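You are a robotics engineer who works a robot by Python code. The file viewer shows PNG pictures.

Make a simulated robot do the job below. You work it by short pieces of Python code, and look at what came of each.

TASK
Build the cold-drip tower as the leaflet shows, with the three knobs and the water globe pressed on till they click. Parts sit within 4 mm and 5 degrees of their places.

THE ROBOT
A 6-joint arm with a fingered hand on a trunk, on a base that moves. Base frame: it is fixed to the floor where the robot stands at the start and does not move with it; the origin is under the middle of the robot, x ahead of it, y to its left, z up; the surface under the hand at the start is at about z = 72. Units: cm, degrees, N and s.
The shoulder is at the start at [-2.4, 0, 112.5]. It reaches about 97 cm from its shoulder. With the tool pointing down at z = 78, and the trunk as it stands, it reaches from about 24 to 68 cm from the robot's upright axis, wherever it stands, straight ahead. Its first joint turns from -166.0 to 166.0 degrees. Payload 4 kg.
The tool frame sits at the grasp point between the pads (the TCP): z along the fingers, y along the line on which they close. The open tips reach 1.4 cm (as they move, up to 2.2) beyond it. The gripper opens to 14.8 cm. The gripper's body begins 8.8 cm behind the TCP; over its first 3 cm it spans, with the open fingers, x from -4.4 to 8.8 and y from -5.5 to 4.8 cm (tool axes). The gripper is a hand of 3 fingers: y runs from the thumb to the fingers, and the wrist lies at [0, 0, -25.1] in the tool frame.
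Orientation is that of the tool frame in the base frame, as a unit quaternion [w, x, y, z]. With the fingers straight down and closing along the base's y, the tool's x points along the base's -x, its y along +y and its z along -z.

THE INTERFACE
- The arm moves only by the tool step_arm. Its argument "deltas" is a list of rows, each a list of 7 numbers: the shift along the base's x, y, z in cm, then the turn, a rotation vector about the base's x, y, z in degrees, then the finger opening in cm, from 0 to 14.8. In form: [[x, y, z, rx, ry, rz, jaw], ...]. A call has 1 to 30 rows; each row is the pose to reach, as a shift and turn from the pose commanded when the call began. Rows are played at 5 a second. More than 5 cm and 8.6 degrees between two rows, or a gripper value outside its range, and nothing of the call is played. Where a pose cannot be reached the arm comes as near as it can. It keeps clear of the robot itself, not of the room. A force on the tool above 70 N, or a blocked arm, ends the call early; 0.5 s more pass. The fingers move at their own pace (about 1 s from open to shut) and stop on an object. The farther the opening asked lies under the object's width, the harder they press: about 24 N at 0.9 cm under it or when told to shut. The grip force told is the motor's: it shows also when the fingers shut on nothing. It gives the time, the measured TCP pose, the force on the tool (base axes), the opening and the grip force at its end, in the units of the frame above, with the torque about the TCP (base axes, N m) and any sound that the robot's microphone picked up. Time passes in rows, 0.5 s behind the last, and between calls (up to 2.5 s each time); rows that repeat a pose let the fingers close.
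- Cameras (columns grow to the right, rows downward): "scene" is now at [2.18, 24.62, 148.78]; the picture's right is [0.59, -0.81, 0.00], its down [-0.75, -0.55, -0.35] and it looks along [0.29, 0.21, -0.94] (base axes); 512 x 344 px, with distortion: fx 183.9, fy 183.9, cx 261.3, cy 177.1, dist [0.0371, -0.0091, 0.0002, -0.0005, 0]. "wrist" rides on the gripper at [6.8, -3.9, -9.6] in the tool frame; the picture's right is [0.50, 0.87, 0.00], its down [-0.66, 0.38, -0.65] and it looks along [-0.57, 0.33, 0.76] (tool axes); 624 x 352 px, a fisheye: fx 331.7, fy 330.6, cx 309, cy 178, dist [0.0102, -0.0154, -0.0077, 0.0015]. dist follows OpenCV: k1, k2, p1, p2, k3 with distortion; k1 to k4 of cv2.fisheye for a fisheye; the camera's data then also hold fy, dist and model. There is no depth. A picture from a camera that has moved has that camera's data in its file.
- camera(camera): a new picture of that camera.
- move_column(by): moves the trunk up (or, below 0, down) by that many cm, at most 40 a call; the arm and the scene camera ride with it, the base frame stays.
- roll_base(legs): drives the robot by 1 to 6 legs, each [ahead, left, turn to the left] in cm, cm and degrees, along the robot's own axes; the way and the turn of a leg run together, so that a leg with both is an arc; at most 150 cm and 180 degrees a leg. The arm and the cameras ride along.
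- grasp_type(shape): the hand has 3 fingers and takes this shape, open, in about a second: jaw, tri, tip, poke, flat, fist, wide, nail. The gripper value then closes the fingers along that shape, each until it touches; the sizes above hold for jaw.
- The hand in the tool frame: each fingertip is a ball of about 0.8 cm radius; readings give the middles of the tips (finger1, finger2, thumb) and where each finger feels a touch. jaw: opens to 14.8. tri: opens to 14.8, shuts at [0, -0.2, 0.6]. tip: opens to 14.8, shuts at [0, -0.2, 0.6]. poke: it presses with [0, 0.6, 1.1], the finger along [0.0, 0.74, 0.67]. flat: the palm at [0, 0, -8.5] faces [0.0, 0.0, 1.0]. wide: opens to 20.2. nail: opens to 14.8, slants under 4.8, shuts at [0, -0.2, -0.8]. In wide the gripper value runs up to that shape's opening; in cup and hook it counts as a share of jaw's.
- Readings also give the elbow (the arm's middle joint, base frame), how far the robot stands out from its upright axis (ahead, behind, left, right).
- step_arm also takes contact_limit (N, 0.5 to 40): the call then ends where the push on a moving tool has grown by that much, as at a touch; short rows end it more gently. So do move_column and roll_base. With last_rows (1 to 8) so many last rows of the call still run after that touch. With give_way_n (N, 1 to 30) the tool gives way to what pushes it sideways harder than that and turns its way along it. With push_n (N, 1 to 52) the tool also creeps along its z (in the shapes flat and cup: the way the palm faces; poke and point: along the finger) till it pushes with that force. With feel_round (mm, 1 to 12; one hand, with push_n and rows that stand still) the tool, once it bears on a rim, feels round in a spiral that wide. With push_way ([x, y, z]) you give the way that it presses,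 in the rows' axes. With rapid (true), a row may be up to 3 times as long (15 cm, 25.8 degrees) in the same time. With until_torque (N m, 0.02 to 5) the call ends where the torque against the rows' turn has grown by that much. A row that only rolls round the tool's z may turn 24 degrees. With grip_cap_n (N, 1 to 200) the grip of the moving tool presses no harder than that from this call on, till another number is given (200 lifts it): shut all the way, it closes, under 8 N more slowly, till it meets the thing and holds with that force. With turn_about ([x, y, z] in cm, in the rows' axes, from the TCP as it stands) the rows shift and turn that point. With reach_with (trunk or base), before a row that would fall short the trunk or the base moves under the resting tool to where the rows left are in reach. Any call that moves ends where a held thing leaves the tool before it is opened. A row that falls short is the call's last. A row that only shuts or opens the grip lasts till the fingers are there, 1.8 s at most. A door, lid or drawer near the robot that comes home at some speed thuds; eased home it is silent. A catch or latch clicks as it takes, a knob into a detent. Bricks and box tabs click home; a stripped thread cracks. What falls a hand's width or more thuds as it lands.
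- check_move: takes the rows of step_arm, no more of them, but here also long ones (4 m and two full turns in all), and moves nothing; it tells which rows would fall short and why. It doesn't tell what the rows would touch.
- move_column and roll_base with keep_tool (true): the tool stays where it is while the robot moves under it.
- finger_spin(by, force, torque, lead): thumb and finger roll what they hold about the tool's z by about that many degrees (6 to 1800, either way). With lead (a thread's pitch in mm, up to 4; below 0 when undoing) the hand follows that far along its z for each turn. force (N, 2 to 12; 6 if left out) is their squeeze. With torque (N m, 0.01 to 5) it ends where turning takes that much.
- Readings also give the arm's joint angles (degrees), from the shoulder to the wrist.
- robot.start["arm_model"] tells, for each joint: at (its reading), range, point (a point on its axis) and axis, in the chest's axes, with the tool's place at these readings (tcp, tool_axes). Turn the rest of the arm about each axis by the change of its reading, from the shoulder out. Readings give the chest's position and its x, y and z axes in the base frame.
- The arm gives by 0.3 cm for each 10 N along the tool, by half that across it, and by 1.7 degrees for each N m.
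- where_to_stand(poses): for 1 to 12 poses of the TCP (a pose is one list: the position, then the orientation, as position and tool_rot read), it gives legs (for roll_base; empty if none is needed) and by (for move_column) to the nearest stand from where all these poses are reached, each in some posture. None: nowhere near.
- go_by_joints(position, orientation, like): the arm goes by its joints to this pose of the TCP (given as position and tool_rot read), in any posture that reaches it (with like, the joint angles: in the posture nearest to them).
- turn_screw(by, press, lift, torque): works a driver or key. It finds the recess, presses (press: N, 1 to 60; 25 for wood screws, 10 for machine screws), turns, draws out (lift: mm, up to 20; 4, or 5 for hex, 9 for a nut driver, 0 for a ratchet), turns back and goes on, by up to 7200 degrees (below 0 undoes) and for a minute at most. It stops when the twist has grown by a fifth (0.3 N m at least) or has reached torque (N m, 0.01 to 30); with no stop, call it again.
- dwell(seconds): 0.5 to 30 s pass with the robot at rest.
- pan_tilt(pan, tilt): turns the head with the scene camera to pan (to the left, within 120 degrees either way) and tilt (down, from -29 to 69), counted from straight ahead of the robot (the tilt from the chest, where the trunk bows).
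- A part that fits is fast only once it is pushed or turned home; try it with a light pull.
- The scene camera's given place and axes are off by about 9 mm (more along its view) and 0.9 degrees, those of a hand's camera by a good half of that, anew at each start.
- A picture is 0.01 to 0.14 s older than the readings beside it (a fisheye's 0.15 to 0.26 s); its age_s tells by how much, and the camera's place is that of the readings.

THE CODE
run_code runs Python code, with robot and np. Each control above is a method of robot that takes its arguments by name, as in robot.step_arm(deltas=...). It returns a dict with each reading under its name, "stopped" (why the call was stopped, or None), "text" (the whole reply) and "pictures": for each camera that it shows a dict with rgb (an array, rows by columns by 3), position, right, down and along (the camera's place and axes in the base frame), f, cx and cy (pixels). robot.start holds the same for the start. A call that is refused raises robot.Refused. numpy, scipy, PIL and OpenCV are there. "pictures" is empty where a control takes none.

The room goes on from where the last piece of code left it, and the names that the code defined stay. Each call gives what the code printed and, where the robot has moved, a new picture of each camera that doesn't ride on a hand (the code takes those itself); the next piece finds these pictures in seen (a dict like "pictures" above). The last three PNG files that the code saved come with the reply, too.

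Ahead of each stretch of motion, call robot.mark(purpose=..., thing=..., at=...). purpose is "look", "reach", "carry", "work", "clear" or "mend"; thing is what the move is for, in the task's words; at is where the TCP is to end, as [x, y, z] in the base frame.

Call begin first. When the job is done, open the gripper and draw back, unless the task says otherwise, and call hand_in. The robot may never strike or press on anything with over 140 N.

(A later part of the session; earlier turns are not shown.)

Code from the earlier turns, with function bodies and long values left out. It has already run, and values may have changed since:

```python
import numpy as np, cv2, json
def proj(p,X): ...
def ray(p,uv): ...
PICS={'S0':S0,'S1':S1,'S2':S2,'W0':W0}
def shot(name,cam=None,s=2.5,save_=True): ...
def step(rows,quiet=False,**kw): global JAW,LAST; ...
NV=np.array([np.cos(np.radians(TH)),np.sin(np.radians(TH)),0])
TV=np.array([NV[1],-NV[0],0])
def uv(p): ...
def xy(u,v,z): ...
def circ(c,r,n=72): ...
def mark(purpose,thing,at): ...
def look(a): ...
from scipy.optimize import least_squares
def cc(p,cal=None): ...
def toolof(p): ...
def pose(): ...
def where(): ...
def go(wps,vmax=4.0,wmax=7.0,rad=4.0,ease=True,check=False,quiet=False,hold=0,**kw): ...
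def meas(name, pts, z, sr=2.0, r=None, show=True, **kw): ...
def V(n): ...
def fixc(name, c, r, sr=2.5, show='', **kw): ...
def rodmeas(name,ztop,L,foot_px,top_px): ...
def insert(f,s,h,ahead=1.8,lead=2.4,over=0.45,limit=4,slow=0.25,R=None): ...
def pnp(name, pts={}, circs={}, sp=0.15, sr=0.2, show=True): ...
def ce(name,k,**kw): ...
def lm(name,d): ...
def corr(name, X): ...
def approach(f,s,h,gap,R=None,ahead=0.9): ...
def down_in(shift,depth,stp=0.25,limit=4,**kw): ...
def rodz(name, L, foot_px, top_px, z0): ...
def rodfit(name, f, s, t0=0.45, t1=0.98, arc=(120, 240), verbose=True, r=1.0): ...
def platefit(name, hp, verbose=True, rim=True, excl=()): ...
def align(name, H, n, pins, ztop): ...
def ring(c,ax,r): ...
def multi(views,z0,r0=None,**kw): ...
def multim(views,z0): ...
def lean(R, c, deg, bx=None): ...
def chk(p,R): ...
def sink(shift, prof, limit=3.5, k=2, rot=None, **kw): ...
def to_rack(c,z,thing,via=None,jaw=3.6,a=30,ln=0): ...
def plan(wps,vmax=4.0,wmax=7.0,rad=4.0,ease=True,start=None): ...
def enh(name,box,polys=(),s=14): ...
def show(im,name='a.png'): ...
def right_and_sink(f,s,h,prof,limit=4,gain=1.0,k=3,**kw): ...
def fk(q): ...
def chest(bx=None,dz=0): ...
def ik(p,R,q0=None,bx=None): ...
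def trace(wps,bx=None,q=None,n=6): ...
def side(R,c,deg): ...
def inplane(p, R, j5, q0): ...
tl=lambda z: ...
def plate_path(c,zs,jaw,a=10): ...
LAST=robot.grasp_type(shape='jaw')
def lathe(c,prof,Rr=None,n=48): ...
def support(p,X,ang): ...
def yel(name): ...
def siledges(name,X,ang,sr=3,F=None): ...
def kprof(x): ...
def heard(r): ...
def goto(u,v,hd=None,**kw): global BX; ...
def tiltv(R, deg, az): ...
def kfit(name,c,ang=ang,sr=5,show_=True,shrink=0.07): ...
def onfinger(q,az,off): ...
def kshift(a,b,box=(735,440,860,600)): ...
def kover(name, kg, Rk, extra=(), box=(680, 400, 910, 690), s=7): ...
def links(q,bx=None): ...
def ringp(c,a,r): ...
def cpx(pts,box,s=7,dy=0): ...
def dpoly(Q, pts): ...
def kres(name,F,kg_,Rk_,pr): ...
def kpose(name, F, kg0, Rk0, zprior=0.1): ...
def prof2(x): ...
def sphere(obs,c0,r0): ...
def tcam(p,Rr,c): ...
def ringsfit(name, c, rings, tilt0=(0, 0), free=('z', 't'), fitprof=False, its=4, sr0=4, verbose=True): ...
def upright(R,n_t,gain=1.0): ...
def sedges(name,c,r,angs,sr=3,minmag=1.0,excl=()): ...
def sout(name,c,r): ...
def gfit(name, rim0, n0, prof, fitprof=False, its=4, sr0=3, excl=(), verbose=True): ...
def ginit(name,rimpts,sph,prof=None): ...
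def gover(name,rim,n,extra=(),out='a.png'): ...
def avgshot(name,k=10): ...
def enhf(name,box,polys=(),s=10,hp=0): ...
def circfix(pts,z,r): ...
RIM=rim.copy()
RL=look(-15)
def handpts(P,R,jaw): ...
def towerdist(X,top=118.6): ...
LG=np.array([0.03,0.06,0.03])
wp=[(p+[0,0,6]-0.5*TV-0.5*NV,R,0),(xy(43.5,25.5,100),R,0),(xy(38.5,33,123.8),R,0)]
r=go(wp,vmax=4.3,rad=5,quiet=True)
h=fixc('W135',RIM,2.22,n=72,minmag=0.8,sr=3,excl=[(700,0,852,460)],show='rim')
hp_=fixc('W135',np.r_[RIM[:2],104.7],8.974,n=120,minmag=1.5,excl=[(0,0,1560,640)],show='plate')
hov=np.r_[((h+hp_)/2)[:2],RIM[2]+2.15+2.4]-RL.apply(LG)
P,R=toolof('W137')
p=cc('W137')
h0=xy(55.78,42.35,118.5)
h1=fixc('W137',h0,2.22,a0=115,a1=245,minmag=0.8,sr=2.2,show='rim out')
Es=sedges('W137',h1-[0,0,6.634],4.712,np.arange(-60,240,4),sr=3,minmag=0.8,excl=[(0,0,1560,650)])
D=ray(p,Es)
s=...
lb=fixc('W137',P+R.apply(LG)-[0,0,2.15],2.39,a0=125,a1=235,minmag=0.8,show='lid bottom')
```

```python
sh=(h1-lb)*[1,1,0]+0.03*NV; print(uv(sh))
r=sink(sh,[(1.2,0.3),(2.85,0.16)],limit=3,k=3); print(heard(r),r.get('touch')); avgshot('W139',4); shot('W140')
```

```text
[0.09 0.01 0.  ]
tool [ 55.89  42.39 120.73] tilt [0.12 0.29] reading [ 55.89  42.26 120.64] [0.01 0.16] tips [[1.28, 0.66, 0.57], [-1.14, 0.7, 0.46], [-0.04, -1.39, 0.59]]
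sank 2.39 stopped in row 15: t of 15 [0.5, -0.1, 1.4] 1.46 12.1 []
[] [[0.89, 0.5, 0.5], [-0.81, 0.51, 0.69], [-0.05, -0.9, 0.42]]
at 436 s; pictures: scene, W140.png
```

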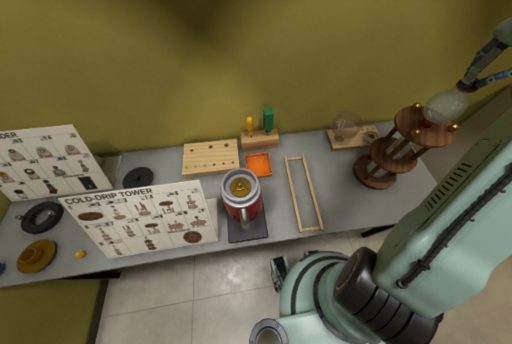

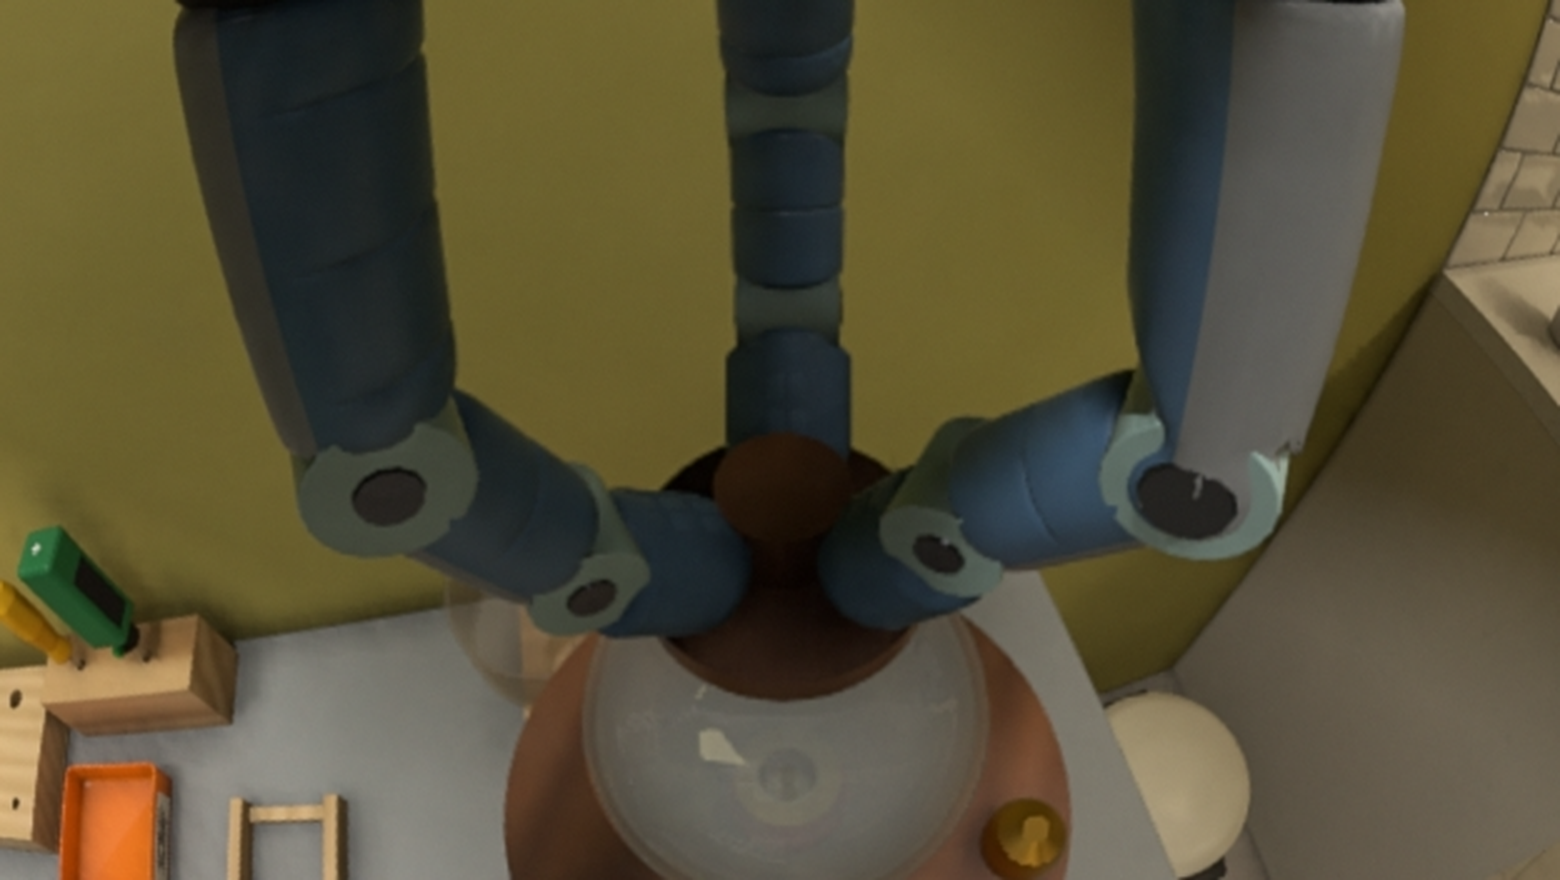

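```python
p,R=pose(); mark('clear','lid',p+[0,0,3.6])
step([[0,0,0.05,0,0,0,3.4]],quiet=True)
step([[0,0,z,0,0,0,j] for z,j in ((0.7,3.4),(2.0,3.6),(3.1,4.5),(3.6,5.5),(3.6,6),(3.6,6))],quiet=True); print(heard(LAST)); where(); avgshot('W141',4); shot('W142')
lk,_=meas('W141',[(735,605),(787,560),(840,605),(787,650)],120.68,r=1.0,minmag=0.6,sr=4)
ld=fixc('W141',xy(55.75,42.4,119.05),2.39,a0=-100,a1=100,minmag=0.8,sr=4,show='disc')
```

```text
['mean force: [0.12, 0.17, -0.08]']
tool [ 55.97  42.46 124.2 ] tilt [-0.02  0.25] reading [ 55.79  42.26 124.12] [0.01 0.16] tips [[3.37, 1.94, 0.52], [-3.38, 2.02, 0.57], [0.04, -3.75, 0.53]]
circle W141 [ 55.86  42.47 120.6 ] r 1.0 n 48 err 0.2 in tool [0.08 0.07 3.6 ]
disc W141 [ 55.85  42.43 119.05] n 48 err 0.12 in tool [0.11 0.05 5.15]
at 439 s; pictures: scene, W142.png
```

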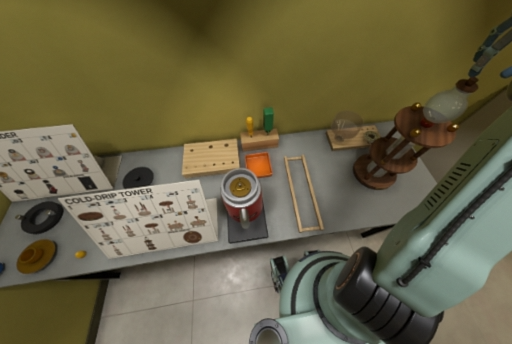

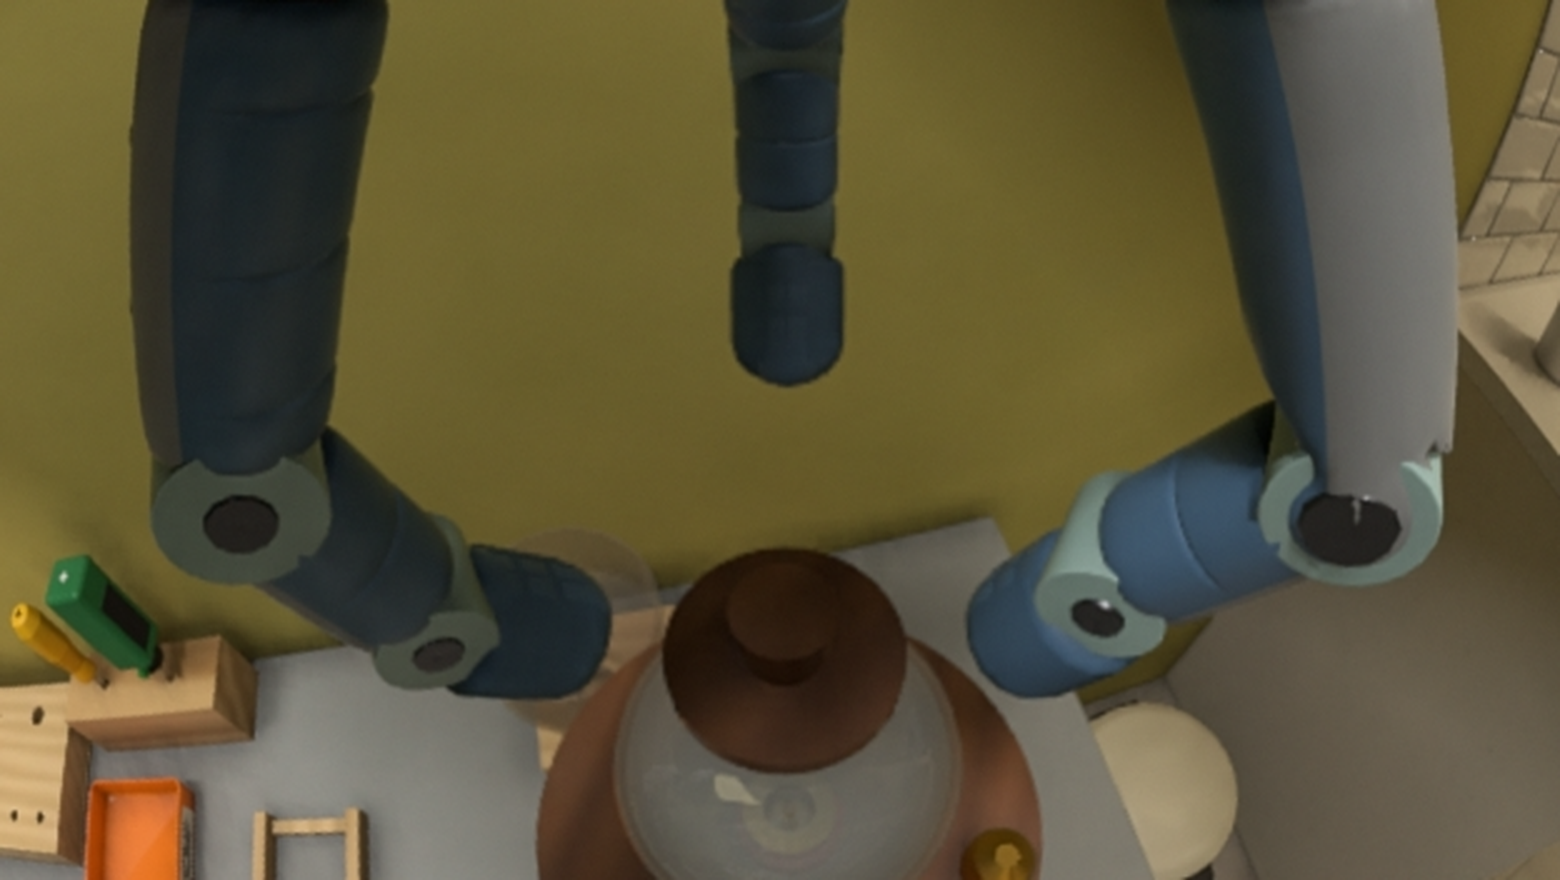

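```python
RF_=tiltv(look(-60),24,30); F_=xy(27,35,110)
wp=[(xy(43,38.5,124.5),tiltv(look(-28),5,30),11),(F_,RF_,14.8)]
c=go(wp,vmax=4.0,wmax=6,rad=6,check=True); print(ik(F_,RF_))
ps=plan(wp,4.0,6,6,True); print([round(min(towerdist(X,120.7)-r for X,r in handpts(q,Rq_,j)),1) for q,Rq_,j in ps])
if c['text'].startswith('every'):
    mark('clear','tower',F_); go(wp,vmax=4.0,wmax=6,rad=6,hold=1,quiet=True); where(); avgshot('W143',10); shot('W144'); shot('S40')
```

```text
every row is in reach
fingertips at the last pose, as now bent (base frame): [[41.4, 15.0, 108.7], [46.2, 11.0, 111.0], [40.6, 8.5, 108.7]]
(array([  7.63393512, -14.29909108,   0.        , 132.94333266,
       -27.39124926,  42.38118329,  12.01697517]), np.float64(1.2275968370443783e-05))
[np.float64(2.2), np.float64(2.5), np.float64(4.0), np.float64(5.7), np.float64(7.5), np.float64(9.3), np.float64(10.8), np.float64(11.7), np.float64(12.0), np.float64(12.5), np.float64(13.1), np.float64(13.4), np.float64(13.5), np.float64(13.6)]
tool [ 26.8   34.93 109.97] tilt [20.01 11.53] reading [ 26.93  34.82 109.89] [19.92 11.53] tips [[7.12, 4.11, 0.6], [-7.08, 4.09, 0.58], [-0.04, -8.09, 0.62]]
at 442 s; pictures: scene, W144.png, S40.png
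```

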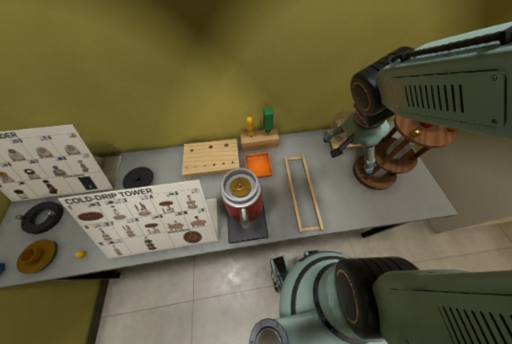

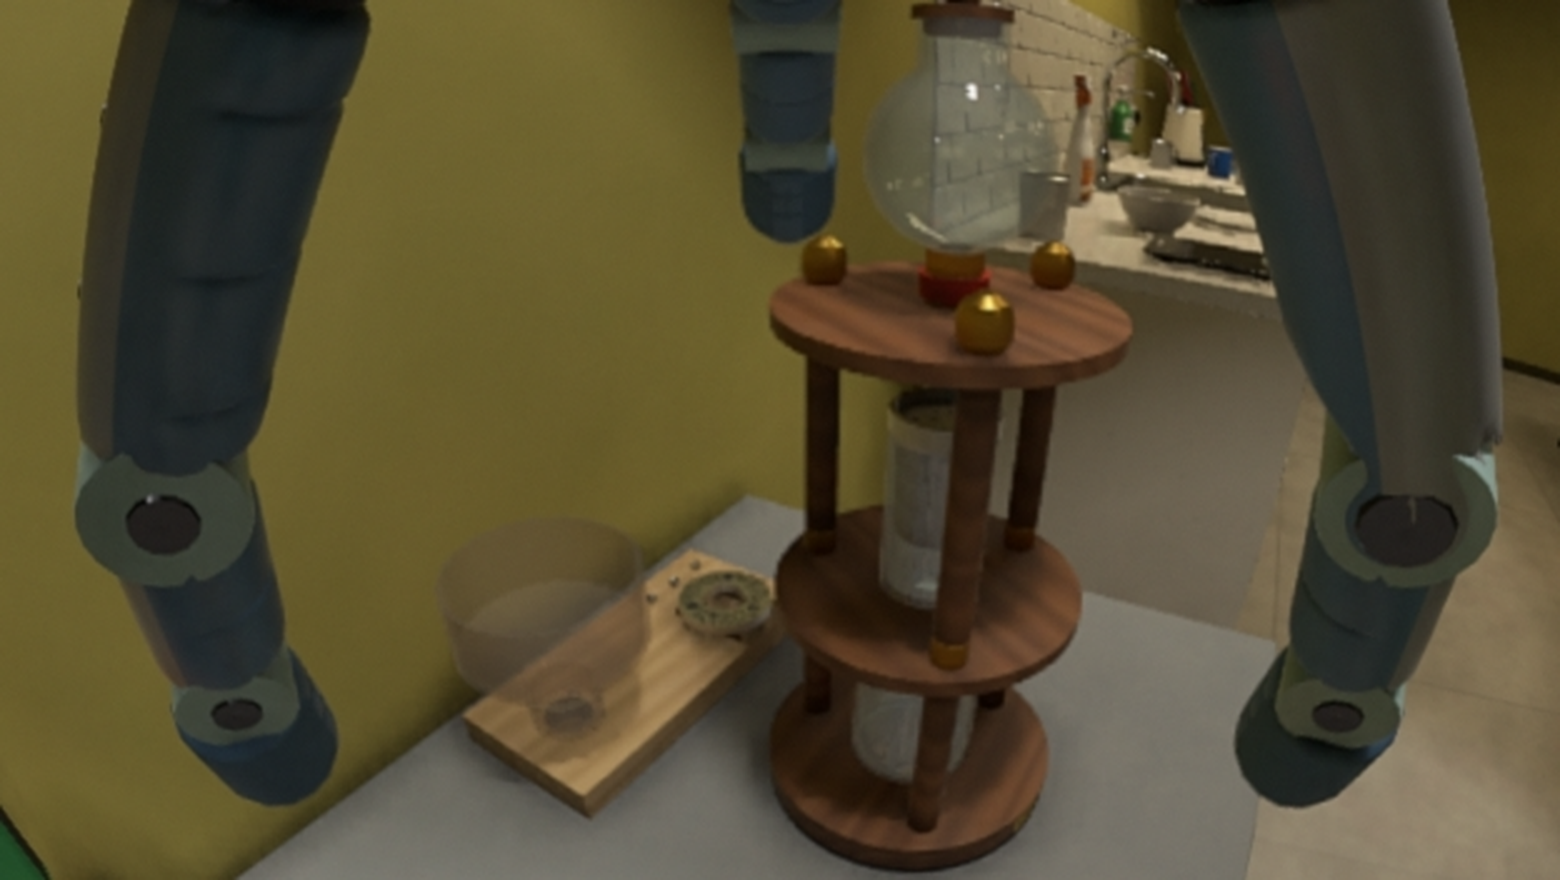

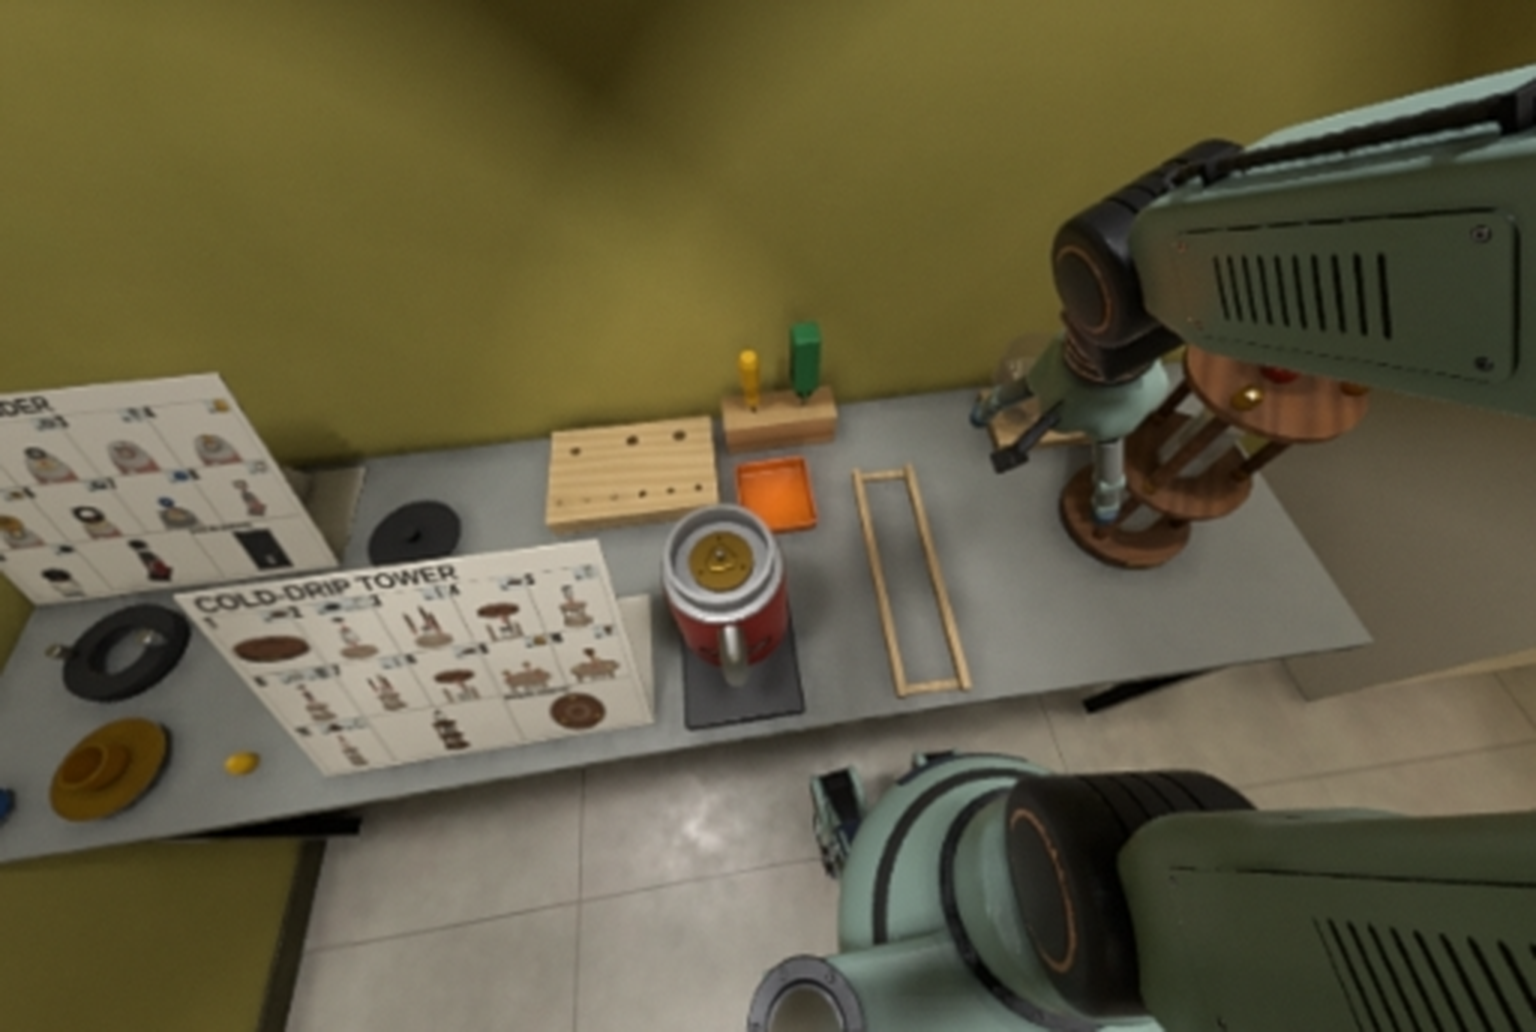

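```python
Tc=fixc('W143',xy(55.7,42.42,104.7),8.974,n=120,minmag=1.5,sr=3,excl=[(795,230,855,292),(1025,235,1080,295),(915,200,995,310)],show='top plate')
Sc=fixc('W143',xy(55.7,42.42,88.27),8.974,n=120,minmag=1.5,sr=3,excl=[(800,480,1045,560),(925,500,985,720)],show='shelf')
Bc=fixc('W143',xy(55.7,42.42,74.7),9.49,n=120,minmag=1.5,sr=3,excl=[(795,600,1020,705)],show='base')
ax0=np.r_[Tc[:2],0]
pol=[(np.array([ax0+[0,0,z] for z in np.linspace(72,121,20)]),(255,0,0)),(circ(ax0+[0,0,118.5],2.39),(0,255,0)),(sout('W143',ax0+[0,0,111.87],4.71),(0,255,0)),(circ(ax0+[0,0,104.8],1.8),(0,255,0)),(circ(ax0+[0,0,107.27],1.52),(0,255,0))]
for a in (90,210,330):
    c=ax0+7.19*(np.cos(np.radians(a))*TV+np.sin(np.radians(a))*NV)
    pol+=[(circ(c+[0,0,104.7],0.97),(0,255,255)),(circ(c+[0,0,107.07],0.38),(0,255,255)),(circ(c+[0,0,88.27],1.0),(0,255,255))]
pol+=[(circ(ax0+[0,0,88.27],3.1),(255,255,0)),(circ(ax0+[0,0,74.7],3.7),(255,255,0))]
def big(box,s):
    im=PICS['W143']['rgb'][::-1,::-1].astype(np.float32); x0,y0,x1,y1=[int(round(v/2.5)) for v in box]
    a=cv2.resize(np.ascontiguousarray(im[y0:y1,x0:x1]),None,fx=s,fy=s,interpolation=cv2.INTER_CUBIC); a=np.ascontiguousarray((np.clip(a/190,0,1)**0.65*255).astype(np.uint8)); b=a.copy()
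    for P_,col in pol:
        q=(np.array([623,351])-proj(cc('W143'),P_)-[x0,y0]+0.5)*s-0.5; cv2.polylines(b,[np.round(q*16).astype(np.int32)],False,col,1,cv2.LINE_AA,4)
    return np.hstack([a,b])
show(big((755,0,1145,420),5),'a.png'); show(big((755,380,1145,880),5),'b.png')
```

```text
top plate W143 [ 54.97  42.22 104.7 ] n 92 err 0.56 in tool [-24.27   5.08  16.14]
shelf W143 [55.26 42.2  88.27] n 71 err 0.5 in tool [-18.8    1.73  31.27]
base W143 [55.41 42.31 74.7 ] n 79 err 0.31 in tool [-14.2   -0.9   43.76]
at 442 s; pictures: a.png, b.png
```

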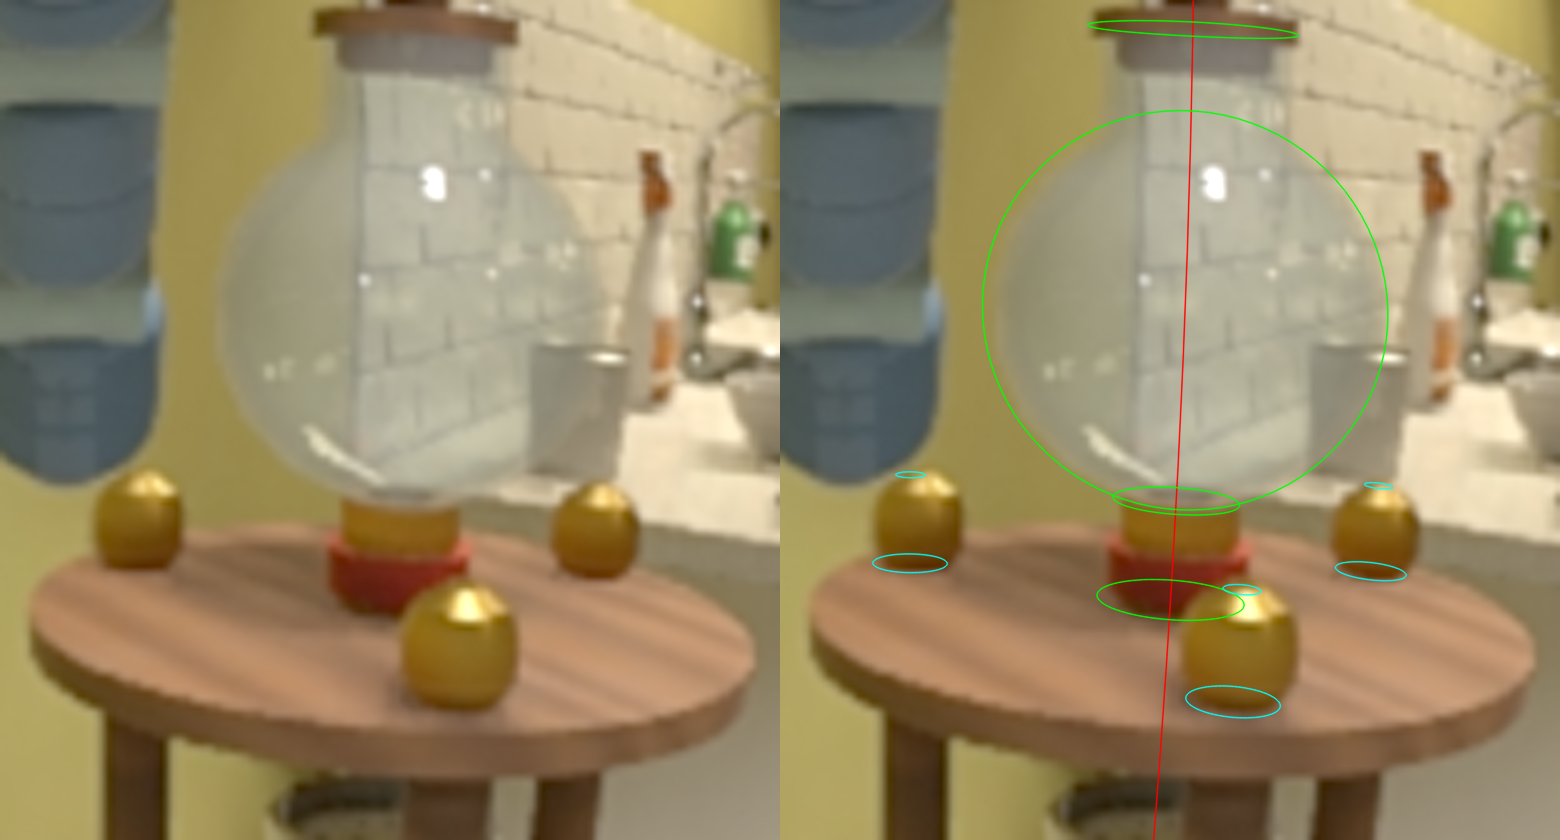

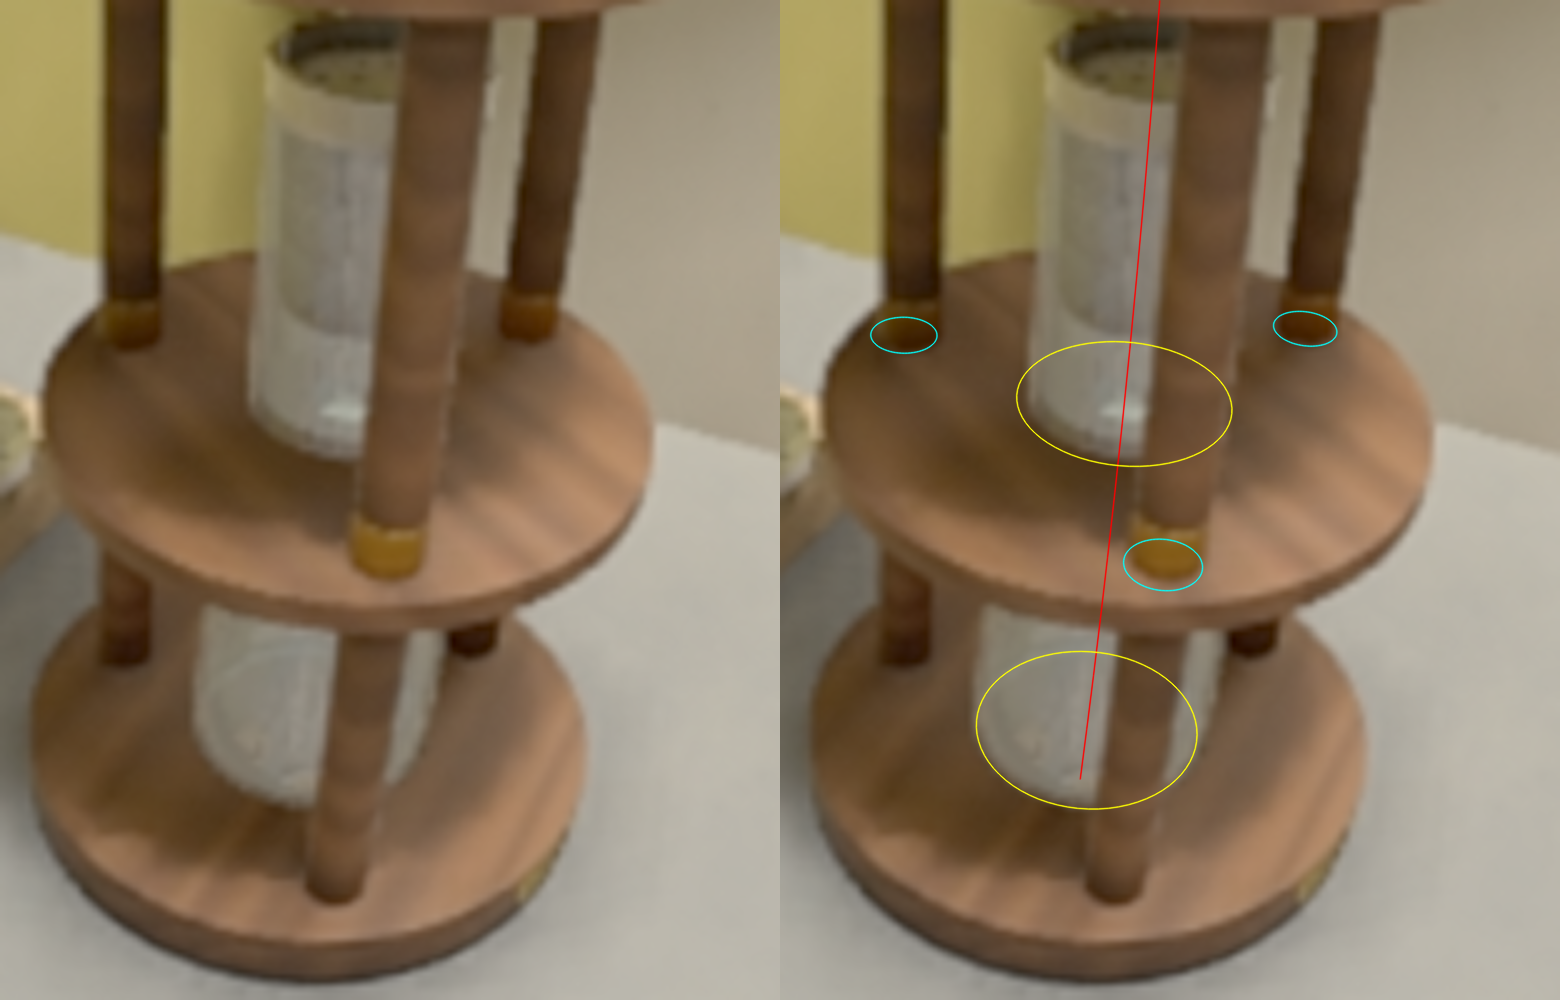

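```python
for nm,z,r,ex_ in [('top',104.7,8.974,[(795,230,855,292),(1025,235,1080,295),(915,200,995,310)]),('shelf',88.27,8.974,[(800,480,1045,560),(925,500,985,720)]),('base',74.7,9.49,[(795,600,1020,705)])]:
    pts={'top':[(770,310),(1131,326),(800,342),(900,366),(1000,370),(1100,355),(880,264),(1100,295)],'shelf':[(777,585),(1081,600),(810,645),(880,675),(1020,672),(1060,642),(1060,550)],'base':[(771,745),(1048,755),(800,805),(860,842),(920,851),(990,832),(1030,797)]}[nm]
    meas('W143',pts,z,r=r,minmag=1.5,n=120,excl=ex_)
meas('W131',[(860,213),(930,226),(990,213),(1020,188)],74.7,a0=100,a1=250,minmag=1.0)
meas('W132',[(860,76),(950,88),(1020,78),(1047,58)],74.7,a0=100,a1=250,minmag=1.0)
fixc('W132',xy(55.76,42.4,74.7),9.49,n=120,minmag=1.5,excl=[(700,0,1100,30),(720,0,850,440),(1110,0,1400,200)],show='base')
for n,pts in [('W109',None)]: pass
meas('W143',[(880,575),(895,597),(915,607),(935,609)],88.27,a0=185,a1=270,minmag=1.0)
meas('W143',[(853,735),(865,765),(890,779),(910,781),(958,765),(968,745)],74.7,a0=90,a1=270,minmag=1.0,excl=[(912,700,955,800)])
```

```text
circle W143 [ 55.57  42.36 104.47] r 8.974 n 91 err 0.18 in tool [-24.73   5.14  16.58]
circle W143 [55.62 42.31 87.92] r 8.974 n 71 err 0.23 in tool [-19.01   1.75  31.74]
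circle W143 [55.62 42.37 74.39] r 9.49 n 77 err 0.16 in tool [-14.29  -0.91  44.13]
circle W131 [55.89 42.42 74.7 ] r 3.922 n 43 err 0.42 in tool [-17.93   5.44   5.31]
circle W132 [55.66 42.07 74.7 ] r 3.91 n 43 err 0.29 in tool [-17.58   5.31   0.32]
base W132 [55.75 42.18 74.7 ] n 36 err 0.28 in tool [-17.73   5.32   0.32]
circle W143 [54.62 40.47 88.27] r 1.489 n 47 err 0.36 in tool [-18.27   0.06  30.69]
circle W143 [55.34 42.34 74.7 ] r 3.815 n 35 err 0.19 in tool [-14.14  -0.87  43.74]
at 442 s; pictures: none, as the robot has not moved
```

Request:
hand_in()

```text
Handed in.
```

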